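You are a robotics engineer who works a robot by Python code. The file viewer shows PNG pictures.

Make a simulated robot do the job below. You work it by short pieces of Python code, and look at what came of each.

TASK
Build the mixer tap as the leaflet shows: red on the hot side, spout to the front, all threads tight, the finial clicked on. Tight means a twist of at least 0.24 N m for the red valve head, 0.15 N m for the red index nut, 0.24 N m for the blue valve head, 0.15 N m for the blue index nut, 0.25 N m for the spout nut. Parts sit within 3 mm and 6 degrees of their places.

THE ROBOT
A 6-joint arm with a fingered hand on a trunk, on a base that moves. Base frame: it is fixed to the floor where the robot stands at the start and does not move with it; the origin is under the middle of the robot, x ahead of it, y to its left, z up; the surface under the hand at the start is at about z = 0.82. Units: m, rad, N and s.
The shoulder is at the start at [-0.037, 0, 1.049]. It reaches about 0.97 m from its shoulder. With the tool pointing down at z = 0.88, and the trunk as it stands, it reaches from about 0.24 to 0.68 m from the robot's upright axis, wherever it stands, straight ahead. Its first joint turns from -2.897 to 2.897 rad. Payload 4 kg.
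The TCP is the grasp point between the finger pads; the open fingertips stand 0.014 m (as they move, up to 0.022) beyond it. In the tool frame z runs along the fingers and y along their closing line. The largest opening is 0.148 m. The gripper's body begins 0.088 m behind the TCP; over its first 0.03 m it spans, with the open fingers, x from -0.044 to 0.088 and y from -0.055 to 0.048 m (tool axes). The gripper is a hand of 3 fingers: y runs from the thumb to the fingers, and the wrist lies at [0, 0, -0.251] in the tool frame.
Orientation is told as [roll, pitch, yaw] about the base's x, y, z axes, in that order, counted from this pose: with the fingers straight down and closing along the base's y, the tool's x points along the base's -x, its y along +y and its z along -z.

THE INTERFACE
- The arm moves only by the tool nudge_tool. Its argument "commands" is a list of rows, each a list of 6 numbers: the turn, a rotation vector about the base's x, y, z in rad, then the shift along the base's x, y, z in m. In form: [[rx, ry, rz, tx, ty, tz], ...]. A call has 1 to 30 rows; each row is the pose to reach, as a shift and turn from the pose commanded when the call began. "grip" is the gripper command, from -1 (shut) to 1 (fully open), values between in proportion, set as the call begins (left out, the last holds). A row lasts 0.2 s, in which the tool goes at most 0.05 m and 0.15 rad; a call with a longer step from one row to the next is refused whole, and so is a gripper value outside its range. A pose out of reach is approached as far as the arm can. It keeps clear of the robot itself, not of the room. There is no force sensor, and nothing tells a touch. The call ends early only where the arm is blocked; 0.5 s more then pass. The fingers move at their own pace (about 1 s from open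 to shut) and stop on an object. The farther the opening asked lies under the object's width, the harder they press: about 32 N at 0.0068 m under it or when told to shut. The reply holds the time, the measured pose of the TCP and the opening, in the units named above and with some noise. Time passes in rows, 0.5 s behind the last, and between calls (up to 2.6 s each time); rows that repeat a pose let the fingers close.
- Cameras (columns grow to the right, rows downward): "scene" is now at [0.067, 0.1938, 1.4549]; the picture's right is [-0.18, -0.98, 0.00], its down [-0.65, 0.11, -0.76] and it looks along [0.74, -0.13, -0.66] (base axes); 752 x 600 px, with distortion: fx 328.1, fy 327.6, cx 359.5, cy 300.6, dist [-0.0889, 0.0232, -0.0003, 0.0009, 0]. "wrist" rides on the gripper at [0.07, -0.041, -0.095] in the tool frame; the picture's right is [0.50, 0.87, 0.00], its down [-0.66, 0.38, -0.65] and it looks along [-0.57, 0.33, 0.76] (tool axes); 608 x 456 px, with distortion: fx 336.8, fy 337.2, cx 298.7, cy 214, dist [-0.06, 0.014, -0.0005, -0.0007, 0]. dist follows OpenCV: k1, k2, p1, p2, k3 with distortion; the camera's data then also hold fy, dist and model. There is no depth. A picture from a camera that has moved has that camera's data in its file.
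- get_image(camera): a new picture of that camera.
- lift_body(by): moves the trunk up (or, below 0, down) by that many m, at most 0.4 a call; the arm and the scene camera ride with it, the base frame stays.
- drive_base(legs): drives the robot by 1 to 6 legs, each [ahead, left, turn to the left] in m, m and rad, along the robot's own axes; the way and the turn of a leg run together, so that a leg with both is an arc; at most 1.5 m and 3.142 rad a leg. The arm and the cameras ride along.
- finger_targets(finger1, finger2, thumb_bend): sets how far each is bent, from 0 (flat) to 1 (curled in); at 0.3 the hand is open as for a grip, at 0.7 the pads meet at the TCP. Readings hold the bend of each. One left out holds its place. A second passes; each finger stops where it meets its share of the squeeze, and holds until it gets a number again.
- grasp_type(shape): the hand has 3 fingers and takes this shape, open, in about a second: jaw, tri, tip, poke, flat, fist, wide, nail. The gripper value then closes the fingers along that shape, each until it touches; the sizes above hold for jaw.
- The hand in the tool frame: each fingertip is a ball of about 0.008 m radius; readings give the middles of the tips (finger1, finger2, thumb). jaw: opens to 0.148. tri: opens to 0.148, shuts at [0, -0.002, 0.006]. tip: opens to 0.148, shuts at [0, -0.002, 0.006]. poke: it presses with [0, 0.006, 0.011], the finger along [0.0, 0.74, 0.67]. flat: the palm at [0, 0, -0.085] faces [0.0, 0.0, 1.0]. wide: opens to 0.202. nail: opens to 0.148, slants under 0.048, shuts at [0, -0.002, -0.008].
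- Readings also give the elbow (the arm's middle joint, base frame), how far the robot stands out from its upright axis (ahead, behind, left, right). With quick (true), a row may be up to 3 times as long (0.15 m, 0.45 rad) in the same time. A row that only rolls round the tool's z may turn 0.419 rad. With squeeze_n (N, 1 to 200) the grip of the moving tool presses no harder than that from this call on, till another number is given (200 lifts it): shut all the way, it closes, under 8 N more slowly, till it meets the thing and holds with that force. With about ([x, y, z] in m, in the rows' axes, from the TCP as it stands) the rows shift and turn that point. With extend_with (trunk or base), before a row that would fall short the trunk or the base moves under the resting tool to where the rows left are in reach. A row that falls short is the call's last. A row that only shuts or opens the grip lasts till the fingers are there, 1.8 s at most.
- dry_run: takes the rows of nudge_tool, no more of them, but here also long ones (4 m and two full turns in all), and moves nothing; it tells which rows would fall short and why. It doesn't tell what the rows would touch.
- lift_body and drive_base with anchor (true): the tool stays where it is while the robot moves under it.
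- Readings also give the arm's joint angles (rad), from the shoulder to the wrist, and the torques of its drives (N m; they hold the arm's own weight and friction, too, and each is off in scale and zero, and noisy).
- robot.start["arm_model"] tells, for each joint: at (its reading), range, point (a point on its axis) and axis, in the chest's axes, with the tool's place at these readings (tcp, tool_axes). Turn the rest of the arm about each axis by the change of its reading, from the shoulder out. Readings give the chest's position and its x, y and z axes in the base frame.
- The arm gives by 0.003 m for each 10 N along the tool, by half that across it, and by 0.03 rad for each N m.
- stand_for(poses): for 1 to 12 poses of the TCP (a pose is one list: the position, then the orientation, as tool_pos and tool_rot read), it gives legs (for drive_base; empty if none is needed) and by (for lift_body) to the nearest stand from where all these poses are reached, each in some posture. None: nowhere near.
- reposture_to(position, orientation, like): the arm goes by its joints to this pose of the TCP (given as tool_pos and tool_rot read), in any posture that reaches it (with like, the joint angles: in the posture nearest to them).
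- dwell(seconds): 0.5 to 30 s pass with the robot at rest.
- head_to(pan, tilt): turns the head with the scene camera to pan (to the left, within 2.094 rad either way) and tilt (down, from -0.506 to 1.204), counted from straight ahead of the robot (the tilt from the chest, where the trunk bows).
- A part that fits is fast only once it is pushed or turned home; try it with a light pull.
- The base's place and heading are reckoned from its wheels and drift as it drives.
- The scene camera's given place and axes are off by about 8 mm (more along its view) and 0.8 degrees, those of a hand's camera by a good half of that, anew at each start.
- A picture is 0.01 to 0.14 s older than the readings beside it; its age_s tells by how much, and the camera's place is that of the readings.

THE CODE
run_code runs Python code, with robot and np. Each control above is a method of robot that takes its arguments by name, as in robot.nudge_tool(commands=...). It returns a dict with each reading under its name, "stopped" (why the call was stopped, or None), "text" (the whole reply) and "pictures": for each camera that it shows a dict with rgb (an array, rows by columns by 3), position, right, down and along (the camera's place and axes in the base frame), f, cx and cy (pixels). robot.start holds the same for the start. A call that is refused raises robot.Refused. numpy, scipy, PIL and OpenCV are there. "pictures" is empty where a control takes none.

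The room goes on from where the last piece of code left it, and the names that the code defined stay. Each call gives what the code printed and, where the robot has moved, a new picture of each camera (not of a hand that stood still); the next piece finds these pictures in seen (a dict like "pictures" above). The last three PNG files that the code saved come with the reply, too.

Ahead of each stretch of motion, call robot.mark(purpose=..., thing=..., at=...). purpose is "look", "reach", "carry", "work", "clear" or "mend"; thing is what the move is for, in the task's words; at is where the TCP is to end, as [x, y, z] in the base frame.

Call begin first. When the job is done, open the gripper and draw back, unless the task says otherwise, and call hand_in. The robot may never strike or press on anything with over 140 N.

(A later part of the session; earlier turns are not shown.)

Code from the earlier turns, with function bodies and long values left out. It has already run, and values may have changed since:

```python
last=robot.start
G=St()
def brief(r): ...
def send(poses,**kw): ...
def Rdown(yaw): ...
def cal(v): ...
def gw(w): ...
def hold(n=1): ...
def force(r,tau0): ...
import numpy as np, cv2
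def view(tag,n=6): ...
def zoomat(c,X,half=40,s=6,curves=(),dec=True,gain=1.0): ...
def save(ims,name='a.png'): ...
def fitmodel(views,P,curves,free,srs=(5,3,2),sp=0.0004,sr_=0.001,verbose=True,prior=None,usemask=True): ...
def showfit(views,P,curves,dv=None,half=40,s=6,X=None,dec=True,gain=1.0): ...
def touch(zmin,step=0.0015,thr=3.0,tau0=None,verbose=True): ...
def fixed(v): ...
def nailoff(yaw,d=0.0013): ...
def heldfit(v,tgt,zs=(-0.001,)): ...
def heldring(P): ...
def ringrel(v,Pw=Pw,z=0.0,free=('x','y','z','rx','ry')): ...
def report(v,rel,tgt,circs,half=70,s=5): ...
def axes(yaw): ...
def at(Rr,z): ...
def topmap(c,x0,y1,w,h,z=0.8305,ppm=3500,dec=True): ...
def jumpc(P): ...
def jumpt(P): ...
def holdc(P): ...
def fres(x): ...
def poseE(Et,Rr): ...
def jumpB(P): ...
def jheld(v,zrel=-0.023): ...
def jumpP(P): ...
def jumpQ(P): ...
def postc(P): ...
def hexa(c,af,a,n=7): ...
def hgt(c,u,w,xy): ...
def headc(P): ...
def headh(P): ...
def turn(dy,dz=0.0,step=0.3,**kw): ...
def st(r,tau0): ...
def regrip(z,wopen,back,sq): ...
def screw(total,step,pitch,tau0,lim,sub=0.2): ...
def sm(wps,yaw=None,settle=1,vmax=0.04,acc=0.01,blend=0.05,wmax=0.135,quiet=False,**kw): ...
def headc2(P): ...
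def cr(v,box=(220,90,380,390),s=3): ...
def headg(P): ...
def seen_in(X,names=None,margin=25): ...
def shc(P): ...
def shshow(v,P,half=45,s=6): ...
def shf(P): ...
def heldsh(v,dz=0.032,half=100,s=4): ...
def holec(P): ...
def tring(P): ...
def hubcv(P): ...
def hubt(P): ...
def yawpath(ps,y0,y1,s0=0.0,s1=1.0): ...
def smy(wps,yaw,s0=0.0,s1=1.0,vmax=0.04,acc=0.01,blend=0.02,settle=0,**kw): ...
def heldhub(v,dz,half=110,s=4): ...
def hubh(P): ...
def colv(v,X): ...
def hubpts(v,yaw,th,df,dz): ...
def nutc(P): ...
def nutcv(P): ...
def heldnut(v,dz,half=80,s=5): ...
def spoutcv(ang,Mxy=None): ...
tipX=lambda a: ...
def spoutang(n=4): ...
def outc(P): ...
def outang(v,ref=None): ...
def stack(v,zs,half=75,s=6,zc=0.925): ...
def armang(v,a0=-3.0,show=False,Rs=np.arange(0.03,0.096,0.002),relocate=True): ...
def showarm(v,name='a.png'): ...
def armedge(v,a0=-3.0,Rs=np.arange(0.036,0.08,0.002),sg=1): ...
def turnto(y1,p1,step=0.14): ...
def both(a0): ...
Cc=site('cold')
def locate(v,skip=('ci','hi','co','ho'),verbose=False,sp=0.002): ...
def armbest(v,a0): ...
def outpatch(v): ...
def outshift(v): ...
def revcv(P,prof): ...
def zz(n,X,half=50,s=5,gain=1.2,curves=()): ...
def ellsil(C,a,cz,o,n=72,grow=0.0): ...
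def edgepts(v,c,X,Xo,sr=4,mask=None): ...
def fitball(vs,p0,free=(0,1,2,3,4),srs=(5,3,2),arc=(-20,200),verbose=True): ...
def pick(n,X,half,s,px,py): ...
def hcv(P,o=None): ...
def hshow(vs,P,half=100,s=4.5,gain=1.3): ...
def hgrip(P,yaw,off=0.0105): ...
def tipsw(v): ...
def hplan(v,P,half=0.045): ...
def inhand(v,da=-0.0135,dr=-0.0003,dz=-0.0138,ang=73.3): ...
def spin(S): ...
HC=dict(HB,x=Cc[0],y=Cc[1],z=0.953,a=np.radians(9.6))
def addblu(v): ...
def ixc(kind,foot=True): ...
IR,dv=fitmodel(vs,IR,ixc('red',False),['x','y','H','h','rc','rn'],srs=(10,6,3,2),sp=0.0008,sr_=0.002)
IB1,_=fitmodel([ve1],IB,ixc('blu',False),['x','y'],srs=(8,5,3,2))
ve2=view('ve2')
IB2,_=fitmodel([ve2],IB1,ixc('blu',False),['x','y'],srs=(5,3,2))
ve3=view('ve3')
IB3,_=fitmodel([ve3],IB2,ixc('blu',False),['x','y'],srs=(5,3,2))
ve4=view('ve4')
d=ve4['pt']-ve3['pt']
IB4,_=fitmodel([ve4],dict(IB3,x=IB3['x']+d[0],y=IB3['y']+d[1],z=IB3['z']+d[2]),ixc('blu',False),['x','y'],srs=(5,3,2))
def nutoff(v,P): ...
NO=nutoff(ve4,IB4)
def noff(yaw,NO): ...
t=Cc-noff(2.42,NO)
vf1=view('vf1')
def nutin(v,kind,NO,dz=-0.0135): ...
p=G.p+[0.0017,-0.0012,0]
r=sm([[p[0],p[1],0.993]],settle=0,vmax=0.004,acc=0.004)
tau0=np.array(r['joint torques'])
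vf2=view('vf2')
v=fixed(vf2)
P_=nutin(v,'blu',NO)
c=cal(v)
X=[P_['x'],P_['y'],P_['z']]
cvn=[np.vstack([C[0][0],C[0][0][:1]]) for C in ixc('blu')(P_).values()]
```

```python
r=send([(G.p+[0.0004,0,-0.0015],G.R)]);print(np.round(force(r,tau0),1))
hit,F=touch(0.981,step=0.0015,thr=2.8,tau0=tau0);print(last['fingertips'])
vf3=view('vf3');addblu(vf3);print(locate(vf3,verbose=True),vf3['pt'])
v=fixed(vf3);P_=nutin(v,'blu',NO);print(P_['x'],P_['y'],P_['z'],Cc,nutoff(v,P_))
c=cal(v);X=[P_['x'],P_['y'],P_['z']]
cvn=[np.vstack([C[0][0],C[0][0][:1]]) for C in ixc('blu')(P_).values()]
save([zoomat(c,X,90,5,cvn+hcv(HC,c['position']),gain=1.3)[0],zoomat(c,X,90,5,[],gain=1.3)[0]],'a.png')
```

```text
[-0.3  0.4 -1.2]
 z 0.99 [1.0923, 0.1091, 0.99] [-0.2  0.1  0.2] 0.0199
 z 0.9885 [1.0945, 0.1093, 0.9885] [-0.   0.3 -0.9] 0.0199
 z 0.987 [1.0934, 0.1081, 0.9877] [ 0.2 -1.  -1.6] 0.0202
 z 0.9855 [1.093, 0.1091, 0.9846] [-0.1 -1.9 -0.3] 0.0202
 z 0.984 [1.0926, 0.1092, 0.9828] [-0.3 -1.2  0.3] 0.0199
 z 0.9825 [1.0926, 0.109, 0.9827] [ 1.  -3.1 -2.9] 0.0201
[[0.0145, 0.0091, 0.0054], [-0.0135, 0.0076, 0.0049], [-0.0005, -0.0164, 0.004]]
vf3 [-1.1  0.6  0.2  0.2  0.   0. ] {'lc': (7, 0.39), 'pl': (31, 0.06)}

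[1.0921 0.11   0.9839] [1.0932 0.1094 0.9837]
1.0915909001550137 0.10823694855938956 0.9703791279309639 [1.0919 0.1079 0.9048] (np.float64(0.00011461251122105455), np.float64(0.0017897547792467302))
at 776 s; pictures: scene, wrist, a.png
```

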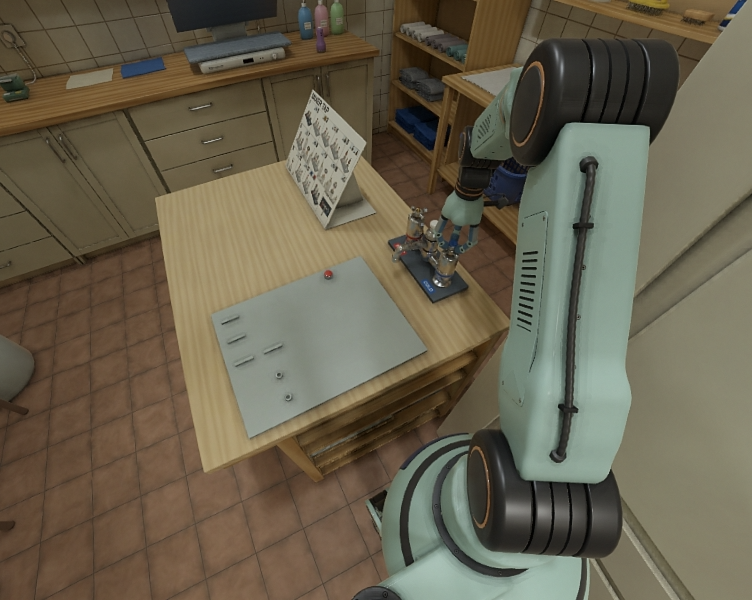

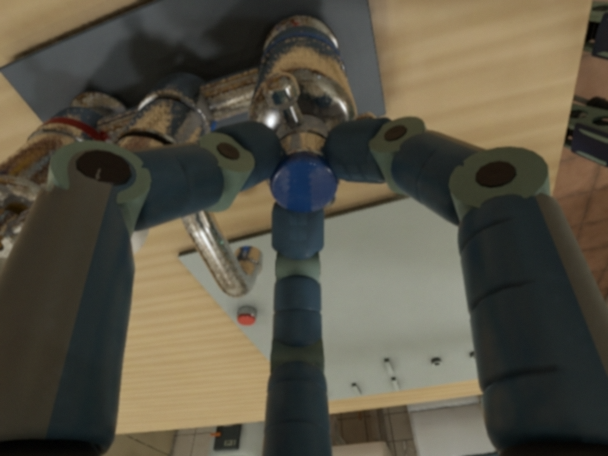

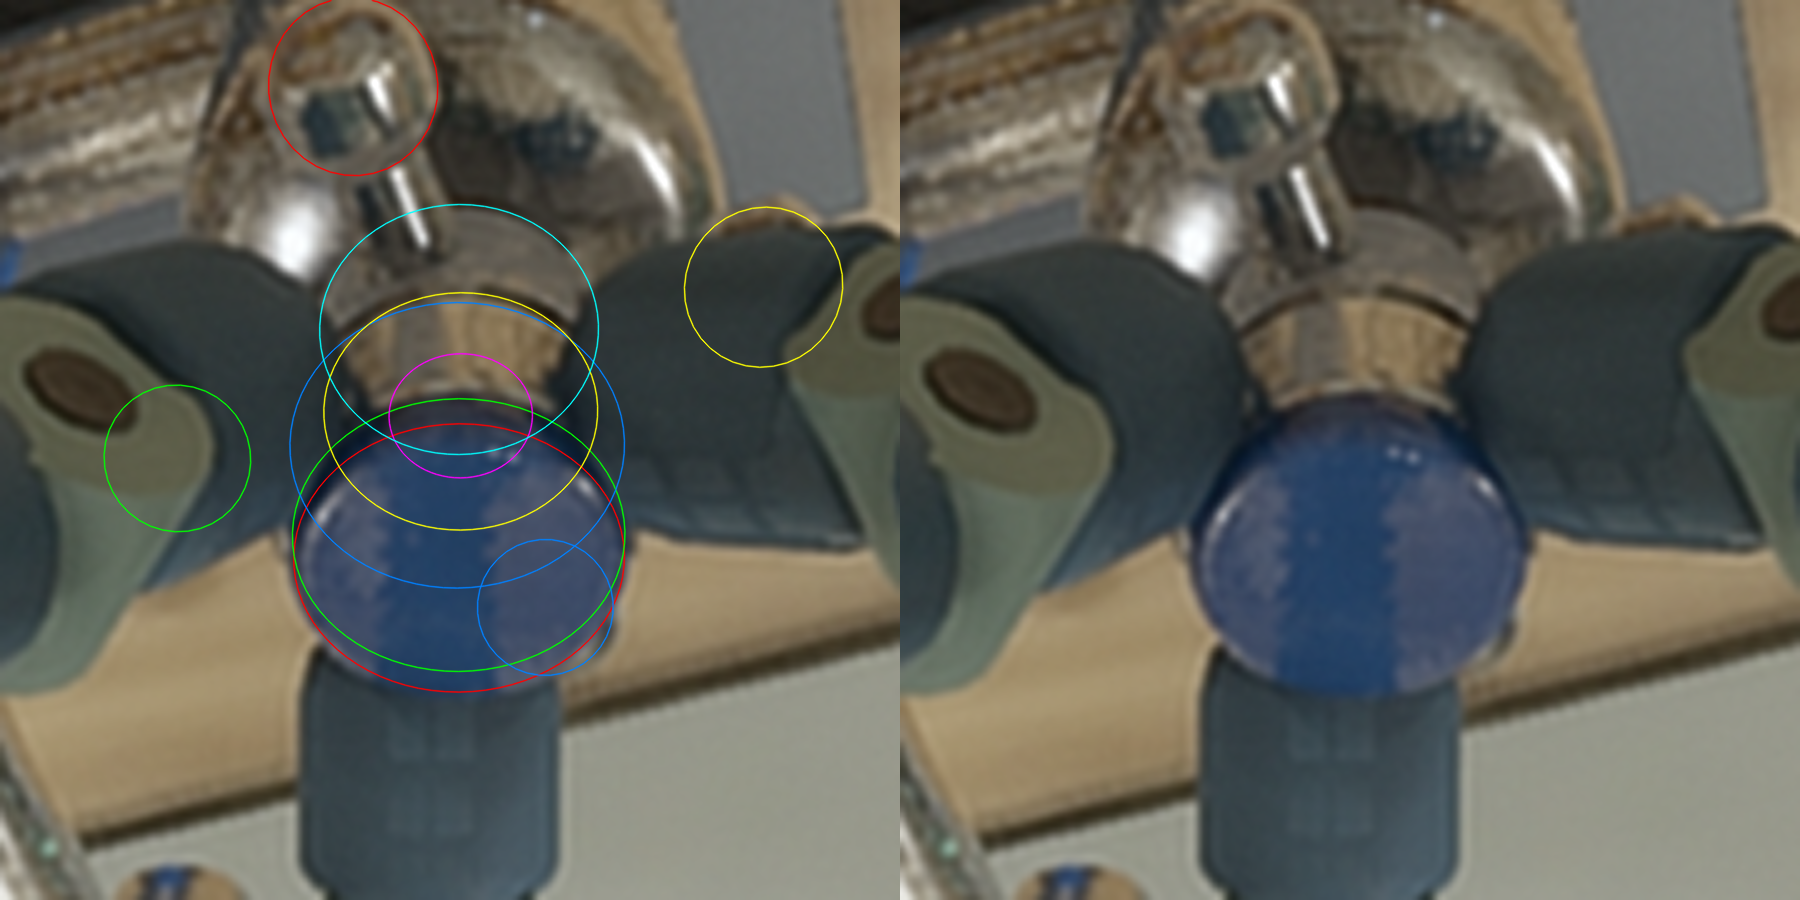

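```python
robot.mark(purpose='work',thing='blue index nut',at=[Cc[0],Cc[1],0.980])
def turnc(dy,dz,NO,step=0.3,shift=(0,0),**kw):
    n=max(1,int(np.ceil(abs(dy)/step)));y0=G.yaw;C=G.p+noff(y0,NO)
    r=send([(C+[shift[0]*i/n,shift[1]*i/n,dz*i/n]-noff(y0+dy*i/n,NO),Rdown(y0+dy*i/n)) for i in range(1,n+1)],**kw);G.yaw=y0+dy
    if r['stopped']: G.yaw=y0+((r['tool_rot'][2]-y0+np.pi)%(2*np.pi)-np.pi)
    return r
def stroke(yend,chunk,pitch,NO,tau0,lim,step=0.3,wmin=0.0165,relieve=True):
    sh=np.zeros(2)
    while G.yaw>yend+1e-6:
        s=min(chunk,G.yaw-yend);r=turnc(-s,-pitch*s/(2*np.pi),NO,step,sh);F=st(r,tau0)
        sh=-np.clip(F[:2],-4,4)*0.00012 if relieve and np.hypot(*F[:2])>2 else np.zeros(2)
        t7=r['joint torques'][6]-tau0[6]
        if abs(t7)>lim: return 'torque'
        if r['width']<wmin or np.hypot(*F[:2])>9 or abs(F[2])>12 or r['stopped']: return 'check'
    return 'end'
tau0[6]=-0.04;NO=(0.0,0.0018)
try: r=turnc(-0.6,-0.0003,NO,0.3,(-0.0002,0.0006));STEP=0.3
except robot.Refused as e: print(e);STEP=0.14;r=turnc(-0.6,-0.0003,NO,0.14,(-0.0002,0.0006))
st(r,tau0)
print(stroke(-0.58,1.2,0.0014,NO,tau0,0.12,STEP));print(last['fingertips'])
vf4=view('vf4');addblu(vf4);print(locate(vf4,verbose=True),vf4['pt'])
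v=fixed(vf4);P_=nutin(v,'blu',NO);print(P_['x'],P_['y'],P_['z'],Cc,nutoff(v,P_))
c=cal(v);X=[P_['x'],P_['y'],P_['z']]
cvn=[np.vstack([C[0][0],C[0][0][:1]]) for C in ixc('blu')(P_).values()]
save([zoomat(c,X,90,5,cvn+hcv(HC,c['position']),gain=1.3)[0],zoomat(c,X,90,5,[],gain=1.3)[0]],'a.png')
```

```text
yaw 1.82 err 0.000 zc 0.9822 p [1.0923 0.1104 0.9831] F [-0.7 -2.6 -3.5] t7 0.03 w 0.0202 q7 -2.26
yaw 0.62 err 0.001 zc 0.9819 p [1.094  0.1064 0.9834] F [-1.7  0.4 -3.9] t7 -0.04 w 0.0202 q7 -1.06
yaw -0.58 err 0.000 zc 0.9817 p [1.0922 0.1061 0.9837] F [-2.3  0.9 -4. ] t7 0.03 w 0.0206 q7 0.14
end
[[0.0163, 0.0087, 0.0046], [-0.0141, 0.0089, 0.0051], [0.0006, -0.0146, 0.005]]
vf4 [-0.4  0.2 -0.3 -0.2  0.1  0.6] {'pl': (17, 0.1)}

[1.0923 0.106  0.9833] [1.0927 0.1057 0.9835]
1.092668478915129 0.10830680581765952 0.9697792706785672 [1.0919 0.1079 0.9048] (np.float64(0.00025194883050107866), np.float64(0.0023324209724387246))
at 779 s; pictures: scene, wrist, a.png
```

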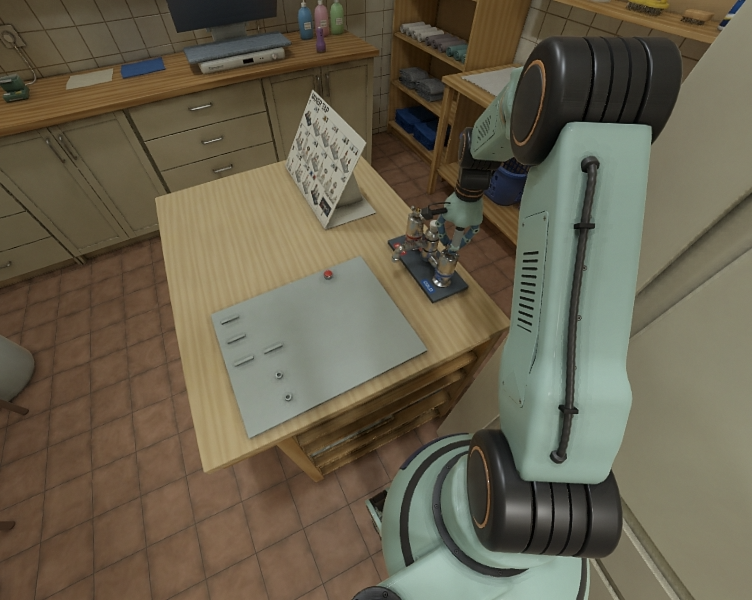

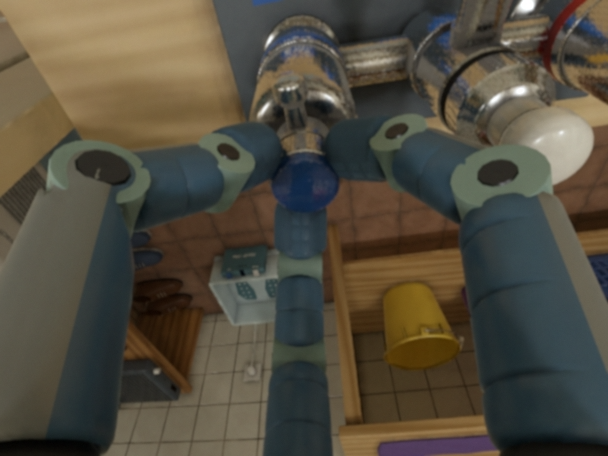

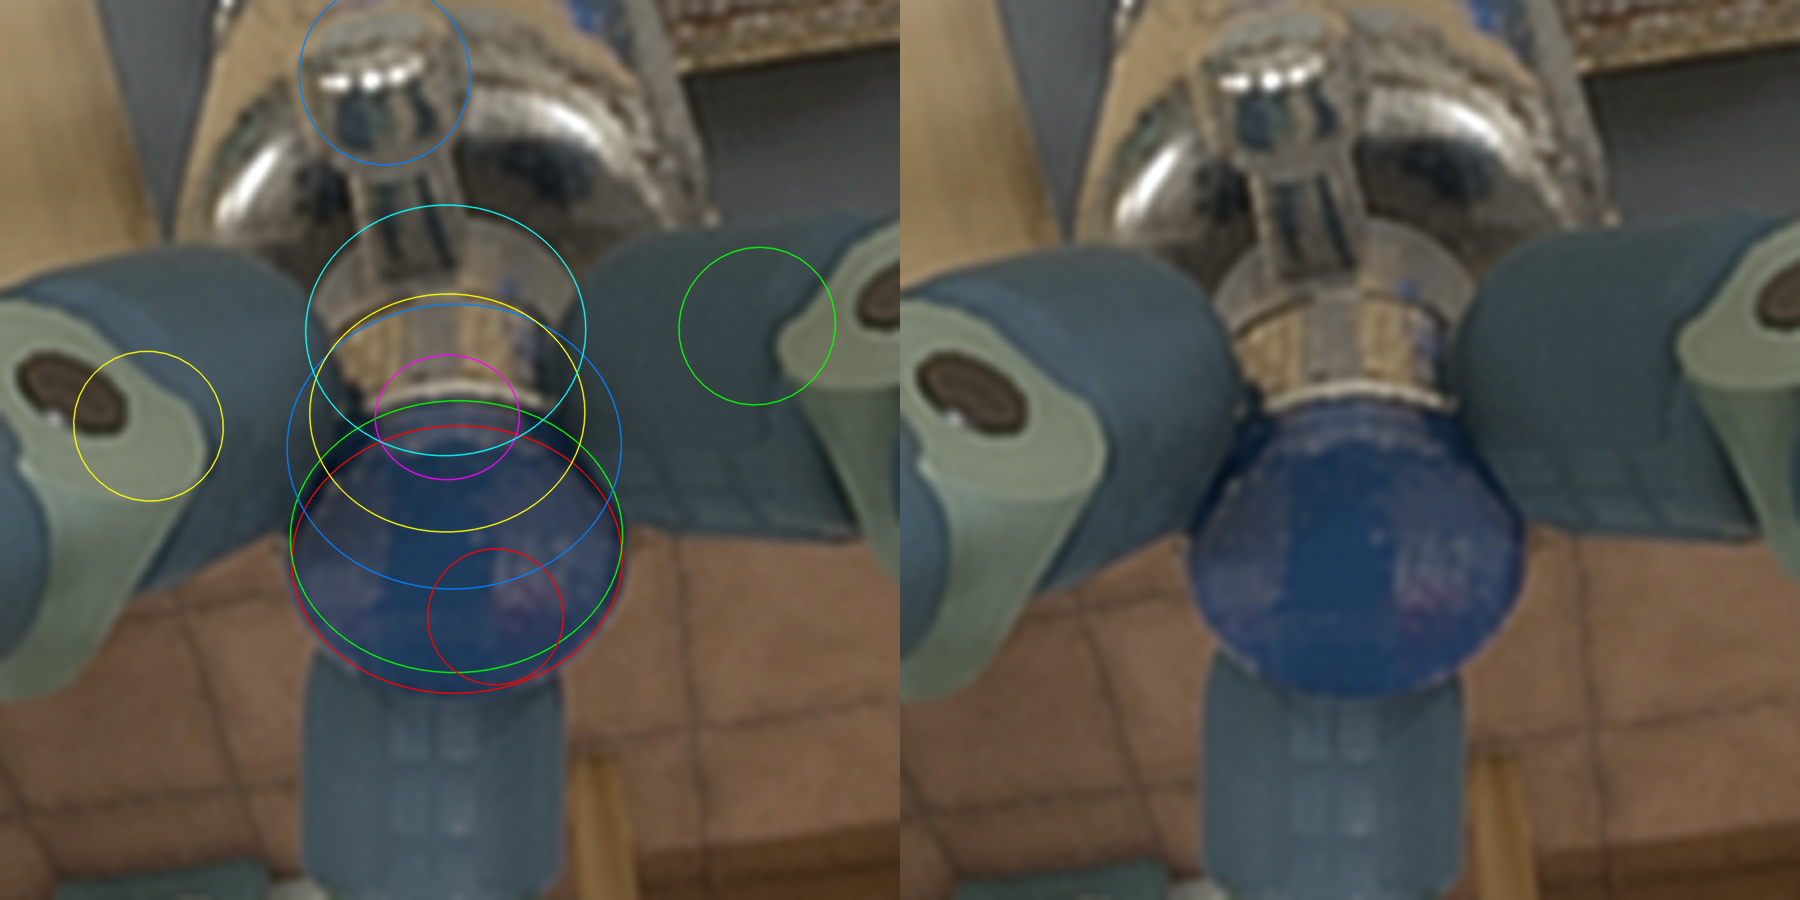

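```python
s=stroke(-3.35,1.4,0.0011,NO,tau0,0.12,0.35);print(s,last['fingertips'])
vf5=view('vf5');addblu(vf5);print(locate(vf5,verbose=True),vf5['pt'])
v=fixed(vf5);P_=nutin(v,'blu',NO);print(P_['x'],P_['y'],P_['z'],Cc,nutoff(v,P_),G.p+noff(G.yaw,NO))
def nshow(v,P_,kind,HD):
    c=cal(v);X=[P_['x'],P_['y'],P_['z']]
    cvn=[np.vstack([C[0][0],C[0][0][:1]]) for C in ixc(kind)(P_).values()]
    return [zoomat(c,X,90,5,cvn+hcv(HD,c['position']),gain=1.3)[0],zoomat(c,X,90,5,[],gain=1.3)[0]]
save(nshow(v,P_,'blu',HC),'a.png')
```

```text
yaw -1.98 err 0.003 zc 0.9814 p [1.0894 0.1071 0.9831] F [-0.  -0.2 -3.4] t7 0.04 w 0.0206 q7 1.54
yaw -3.35 err -0.001 zc 0.9812 p [1.0919 0.11   0.9826] F [-0.8 -0.8 -3.2] t7 0.03 w 0.0209 q7 2.91
end [[0.015, 0.0098, 0.0046], [-0.0143, 0.0072, 0.0049], [0.0006, -0.0146, 0.005]]
vf5 [-1.5  0.3  0.1 -0.   0.1 -0.1] {'lh': (5, 0.1), 'pl': (22, 0.1)}

[1.0911 0.1101 0.9826] [1.0926 0.1098 0.9826]
1.0916229388127805 0.1080176241423467 0.9691108671311351 [1.0919 0.1079 0.9048] (np.float64(0.00011988210650004431), np.float64(0.0021348008131783403)) [1.092  0.1082 0.9812]
at 782 s; pictures: scene, wrist, a.png
```

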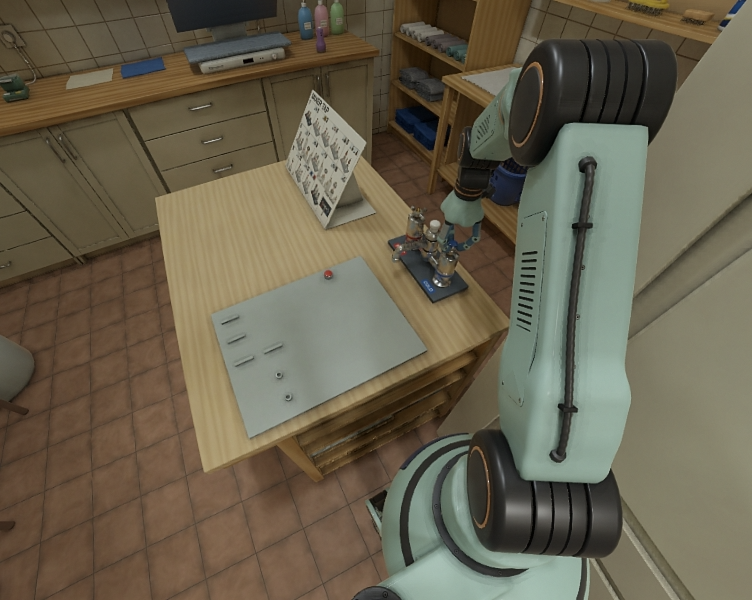

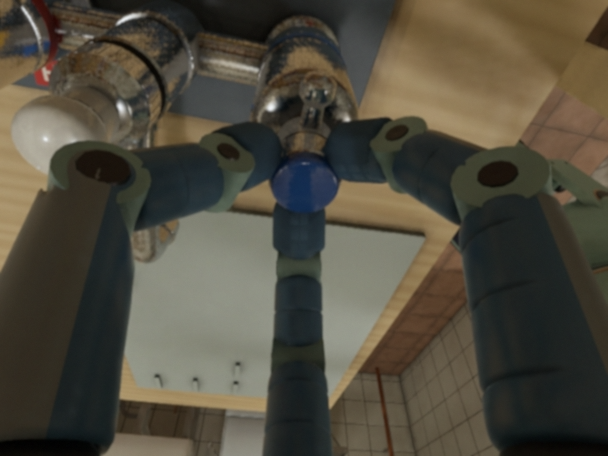

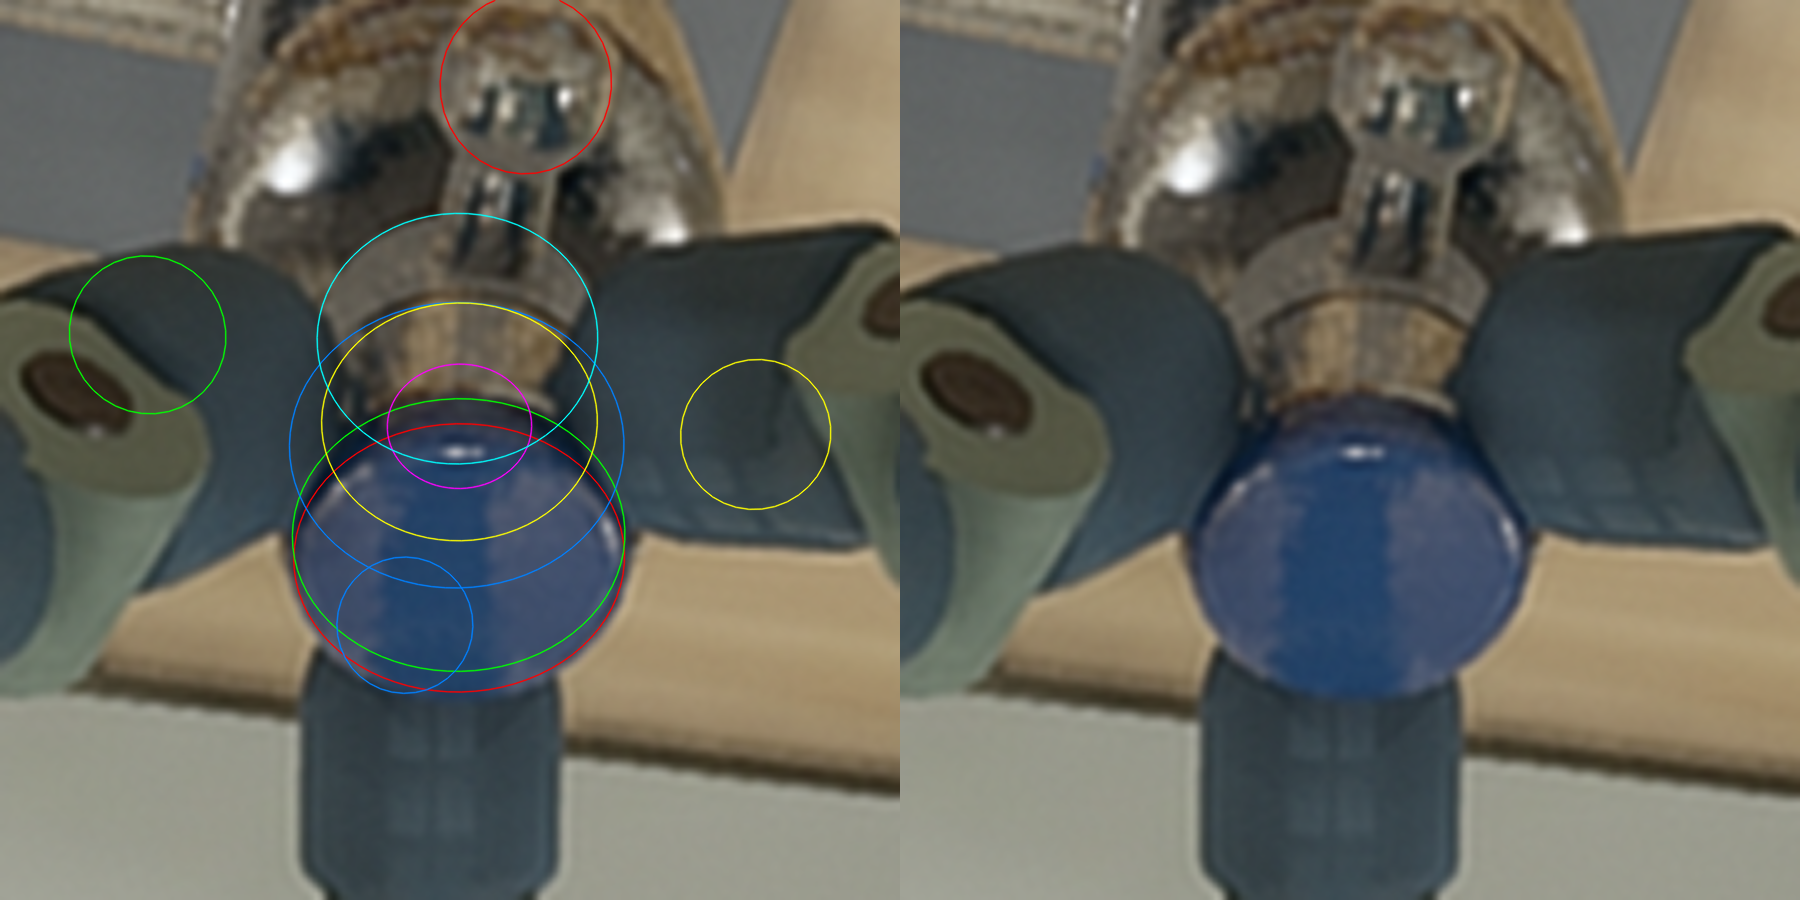

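```python
def rewind(C,z,y1,sq,wopen=0.034,up=0.002):
    p=np.r_[C[:2],z];r=send([(np.r_[G.p[:2],z],G.R),(p+[0,0,up*0.5],G.R)],grip=gw(wopen))
    y0=G.yaw;n=int(np.ceil(abs(y1-y0)/0.41));zs=[up]*(n-2)+[up*0.5,0.0] if n>2 else [0.0]*n
    zs[0]=min(zs[0],up*0.9)
    r=send([(p+[0,0,zs[i-1]],Rdown(y0+(y1-y0)*i/n)) for i in range(1,n+1)]);G.yaw=y1
    t0=np.array(r['joint torques']);t0[6]=-0.04
    r=send(hold(2),grip=-1,squeeze_n=sq);print('shut',brief(r),r['fingertips'],np.round(force(r,t0),1));return t0
CC=np.array([1.092,0.1082])
tau0=rewind(CC,0.9828,2.42,16)
s=stroke(-3.35,1.95,0.00135,(0,0),tau0,0.12,0.4);print(s,last['fingertips'])
vf6=view('vf6');addblu(vf6);print(locate(vf6,verbose=True),vf6['pt'])
v=fixed(vf6);P_=nutin(v,'blu',(0,0));print(P_['x'],P_['y'],P_['z'],Cc,nutoff(v,P_),G.p)
save(nshow(v,P_,'blu',HC),'a.png')
```

```text
shut p [1.0905 0.107  0.9829] rpy [ 0.003 -0.002  2.423] w 0.0206 q [ 0.53  0.64  0.    1.59  0.05  0.86 -2.87] stop None t 787.2 [[0.0138, 0.0078, 0.0065], [-0.0137, 0.0087, 0.0046], [-0.0005, -0.0182, 0.0062]] [ 0.1  1.  -0.6]
yaw 0.47 err -0.006 zc 0.9824 p [1.0921 0.1089 0.9822] F [ 1.8 -2.4  0.1] t7 0.01 w 0.0206 q7 -0.91
yaw -1.48 err -0.005 zc 0.9820 p [1.0941 0.108  0.9839] F [-3.3  0.7  0.8] t7 0.00 w 0.0206 q7 1.05
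yaw -3.35 err -0.001 zc 0.9816 p [1.0918 0.1062 0.9811] F [ 1.3  2.6 -2.2] t7 0.04 w 0.0199 q7 2.91
end [[0.014, 0.0081, 0.0058], [-0.0144, 0.0075, 0.0055], [0.0005, -0.0179, 0.0049]]
vf6 [-1.   0.4  0.1 -0.1  0.1 -0.3] {'lh': (5, 0.17), 'pl': (20, 0.09)}

[1.0917 0.1067 0.982 ] [1.0927 0.1063 0.9819]
1.091763241497402 0.10812122590686923 0.9685255097185601 [1.0919 0.1079 0.9048] (np.float64(-0.000495948886499601), np.float64(-0.0013100371263356054)) [1.0922 0.1084 0.9816]
at 791 s; pictures: scene, wrist, a.png
```

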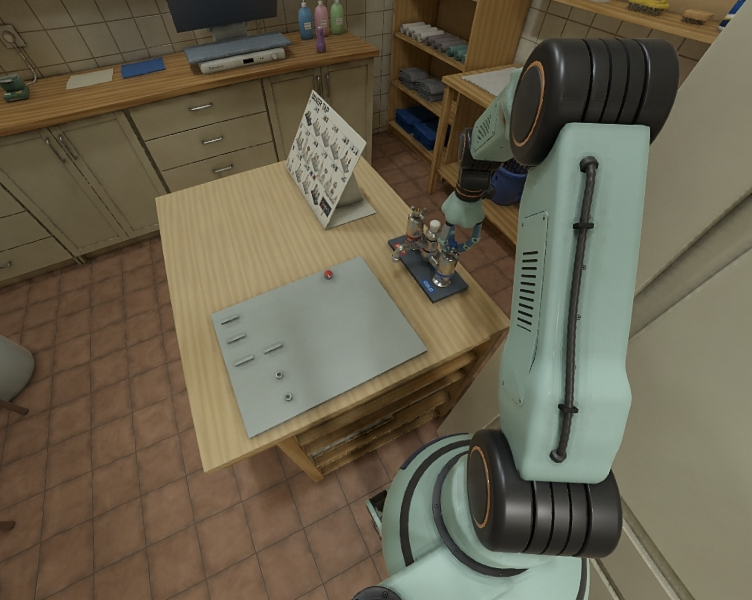

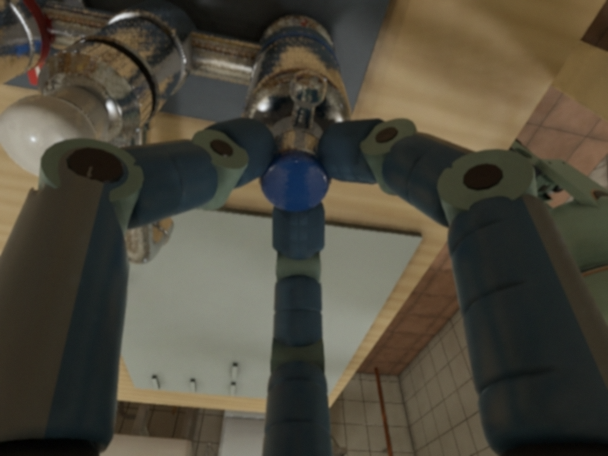

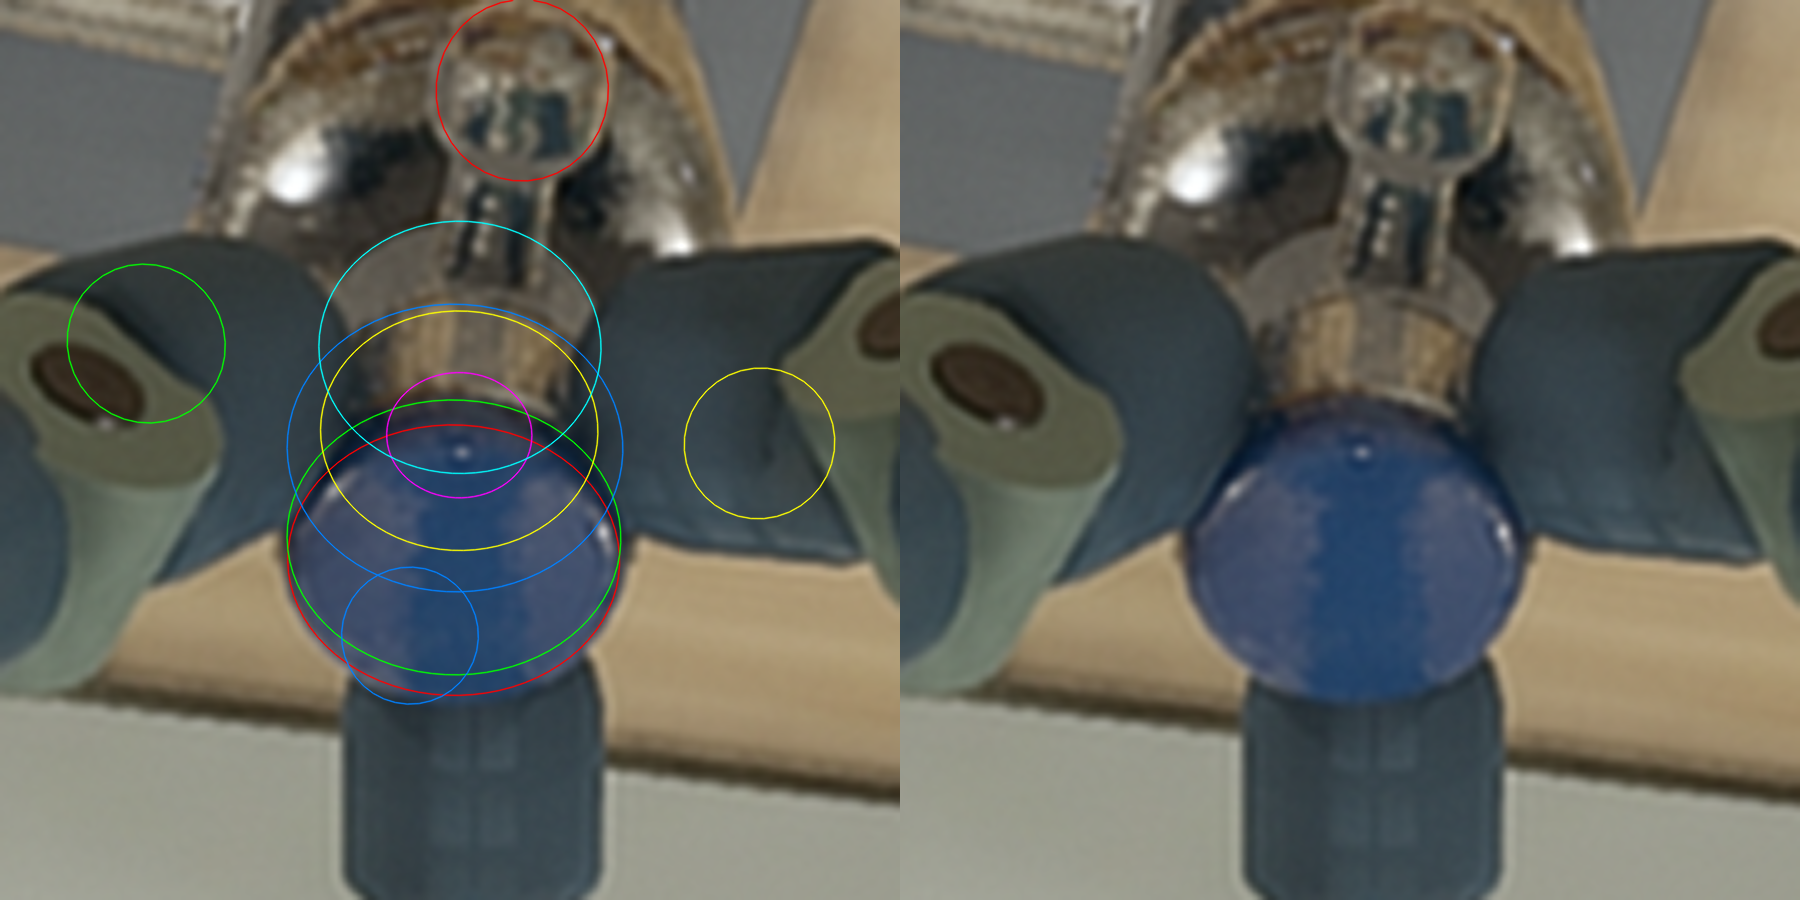

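```python
CC=np.array([1.092,0.1082])
tau0=rewind(CC,0.9822,2.42,18)
s=stroke(-1.58,2.0,0.001,(0,0),tau0,0.1,0.4);print(s)
if s=='end': s=stroke(-3.35,0.6,0.001,(0,0),tau0,0.1,0.3)
print(s,last['fingertips'])
vf7=view('vf7');addblu(vf7);print(locate(vf7,verbose=True),vf7['pt'])
v=fixed(vf7);P_=nutin(v,'blu',(0,0));print(P_['x'],P_['y'],P_['z'],Cc,nutoff(v,P_),G.p)
save(nshow(v,P_,'blu',HC),'a.png')
```

```text
shut p [1.0918 0.107  0.9814] rpy [0.001 0.    2.42 ] w 0.0203 q [ 0.53  0.64  0.    1.59  0.04  0.85 -2.86] stop None t 797.7 [[0.0153, 0.0073, 0.006], [-0.0139, 0.008, 0.0055], [0.0005, -0.0183, 0.0058]] [-1.4  1.1  1.4]
yaw 0.42 err 0.002 zc 0.9819 p [1.0924 0.108  0.9797] F [-0.6 -2.8  1.5] t7 0.01 w 0.0203 q7 -0.86
yaw -1.58 err -0.001 zc 0.9816 p [1.0927 0.1081 0.9806] F [ 0.9 -3.7  2.4] t7 -0.02 w 0.0203 q7 1.13
end
yaw -2.18 err -0.005 zc 0.9815 p [1.0931 0.1079 0.9804] F [-0.8 -2.9  1.4] t7 0.03 w 0.0203 q7 1.73
yaw -2.78 err 0.001 zc 0.9814 p [1.0939 0.107  0.9807] F [-3.2 -0.6  2.5] t7 0.04 w 0.0207 q7 2.33
yaw -3.35 err -0.001 zc 0.9813 p [1.0942 0.1069 0.9806] F [-0.7  0.6  4. ] t7 -0.01 w 0.0205 q7 2.90
end [[0.0145, 0.0103, 0.006], [-0.0157, 0.0099, 0.006], [-0.0003, -0.0172, 0.005]]
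vf7 [-1.2  1.   0.3  0.1  0.1 -0. ] {'pl': (19, 0.05)}

[1.0932 0.1084 0.9811] [1.0944 0.1074 0.9808]
1.0917647088706521 0.10800550778453404 0.9675903021735288 [1.0919 0.1079 0.9048] (np.float64(0.0014406312075454948), np.float64(-5.841586404296986e-05)) [1.0926 0.109  0.9813]
at 804 s; pictures: scene, wrist, a.png
```

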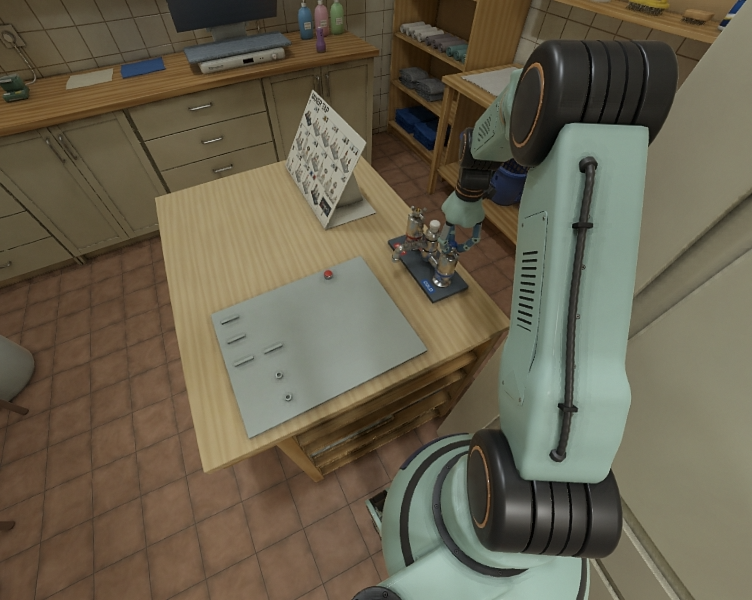

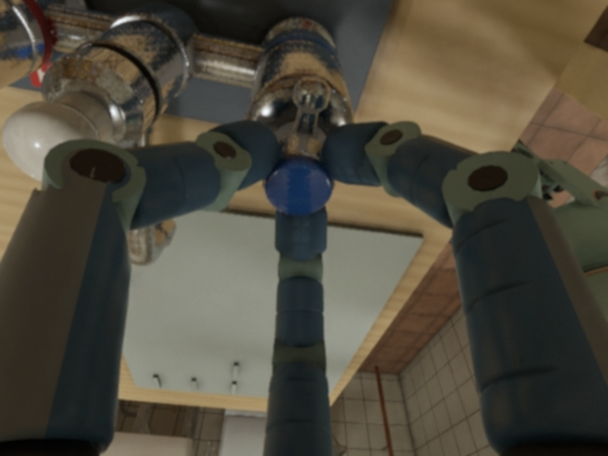

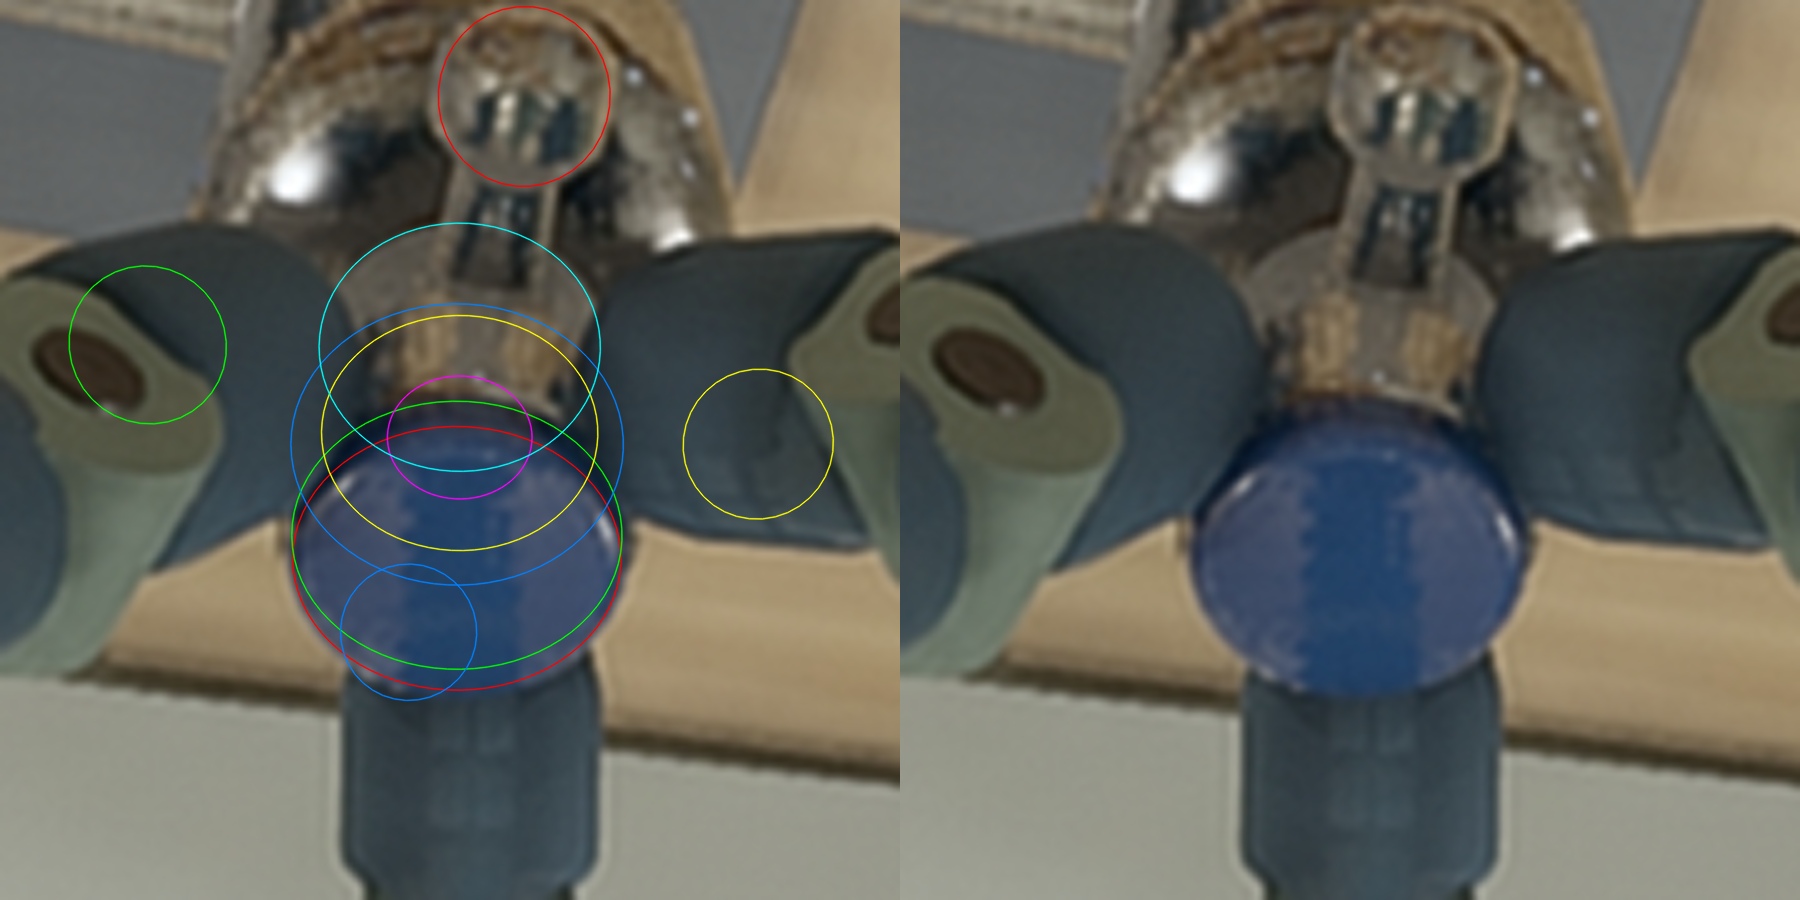

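```python
CC=np.array([1.092,0.1084])
tau0=rewind(CC,0.9814,0.6,30)
s=stroke(-0.9,1.5,0.001,(0,0),tau0,0.1,0.38);print(s)
if s=='end': s=stroke(-3.3,0.2,0.001,(0,0),tau0,0.09,0.3)
print(s,last['fingertips'])
vf8=view('vf8');addblu(vf8);print(locate(vf8,verbose=True),vf8['pt'])
v=fixed(vf8);P_=nutin(v,'blu',(0,0));print(P_['x'],P_['y'],P_['z'],Cc,nutoff(v,P_),G.p)
save(nshow(v,P_,'blu',HC),'a.png')
```

```text
shut p [1.0911 0.1075 0.9808] rpy [0.003 0.001 0.603] w 0.0192 q [ 0.53  0.64  0.    1.59  0.05  0.85 -1.05] stop None t 809.4 [[0.0153, 0.0079, 0.0064], [-0.0144, 0.0086, 0.005], [0.0002, -0.0163, 0.0046]] [0.7 3.  1.4]
yaw -0.90 err -0.003 zc 0.9812 p [1.0925 0.1071 0.9788] F [2.7 0.8 2.6] t7 0.05 w 0.0193 q7 0.46
end
yaw -1.10 err 0.001 zc 0.9811 p [1.0925 0.1073 0.9788] F [2.7 0.8 2.1] t7 -0.04 w 0.0193 q7 0.65
yaw -1.30 err 0.000 zc 0.9811 p [1.0912 0.109  0.9791] F [3.  0.1 2.3] t7 -0.03 w 0.0194 q7 0.85
yaw -1.50 err 0.001 zc 0.9811 p [1.0913 0.1093 0.9791] F [ 2.3 -0.1  3.3] t7 0.07 w 0.0194 q7 1.05
yaw -1.70 err 0.003 zc 0.9810 p [1.0913 0.1093 0.979 ] F [-0.8 -1.6  3.3] t7 0.10 w 0.0194 q7 1.25
torque [[0.0133, 0.0067, 0.005], [-0.0147, 0.009, 0.0045], [0.0002, -0.0163, 0.0046]]
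vf8 [-0.4 -1.6 -0.4 -0.2  0.2  0.3] {'lc': (25, 0.14), 'pl': (19, 0.03)}

[1.0915 0.108  0.9791] [1.0919 0.1096 0.9795]
1.092080217507587 0.10633993512824225 0.9656327893521945 [1.0919 0.1079 0.9048] (np.float64(0.0018175272824274564), np.float64(-7.641379290524792e-05)) [1.091  0.1083 0.981 ]
at 813 s; pictures: scene, wrist, a.png
```

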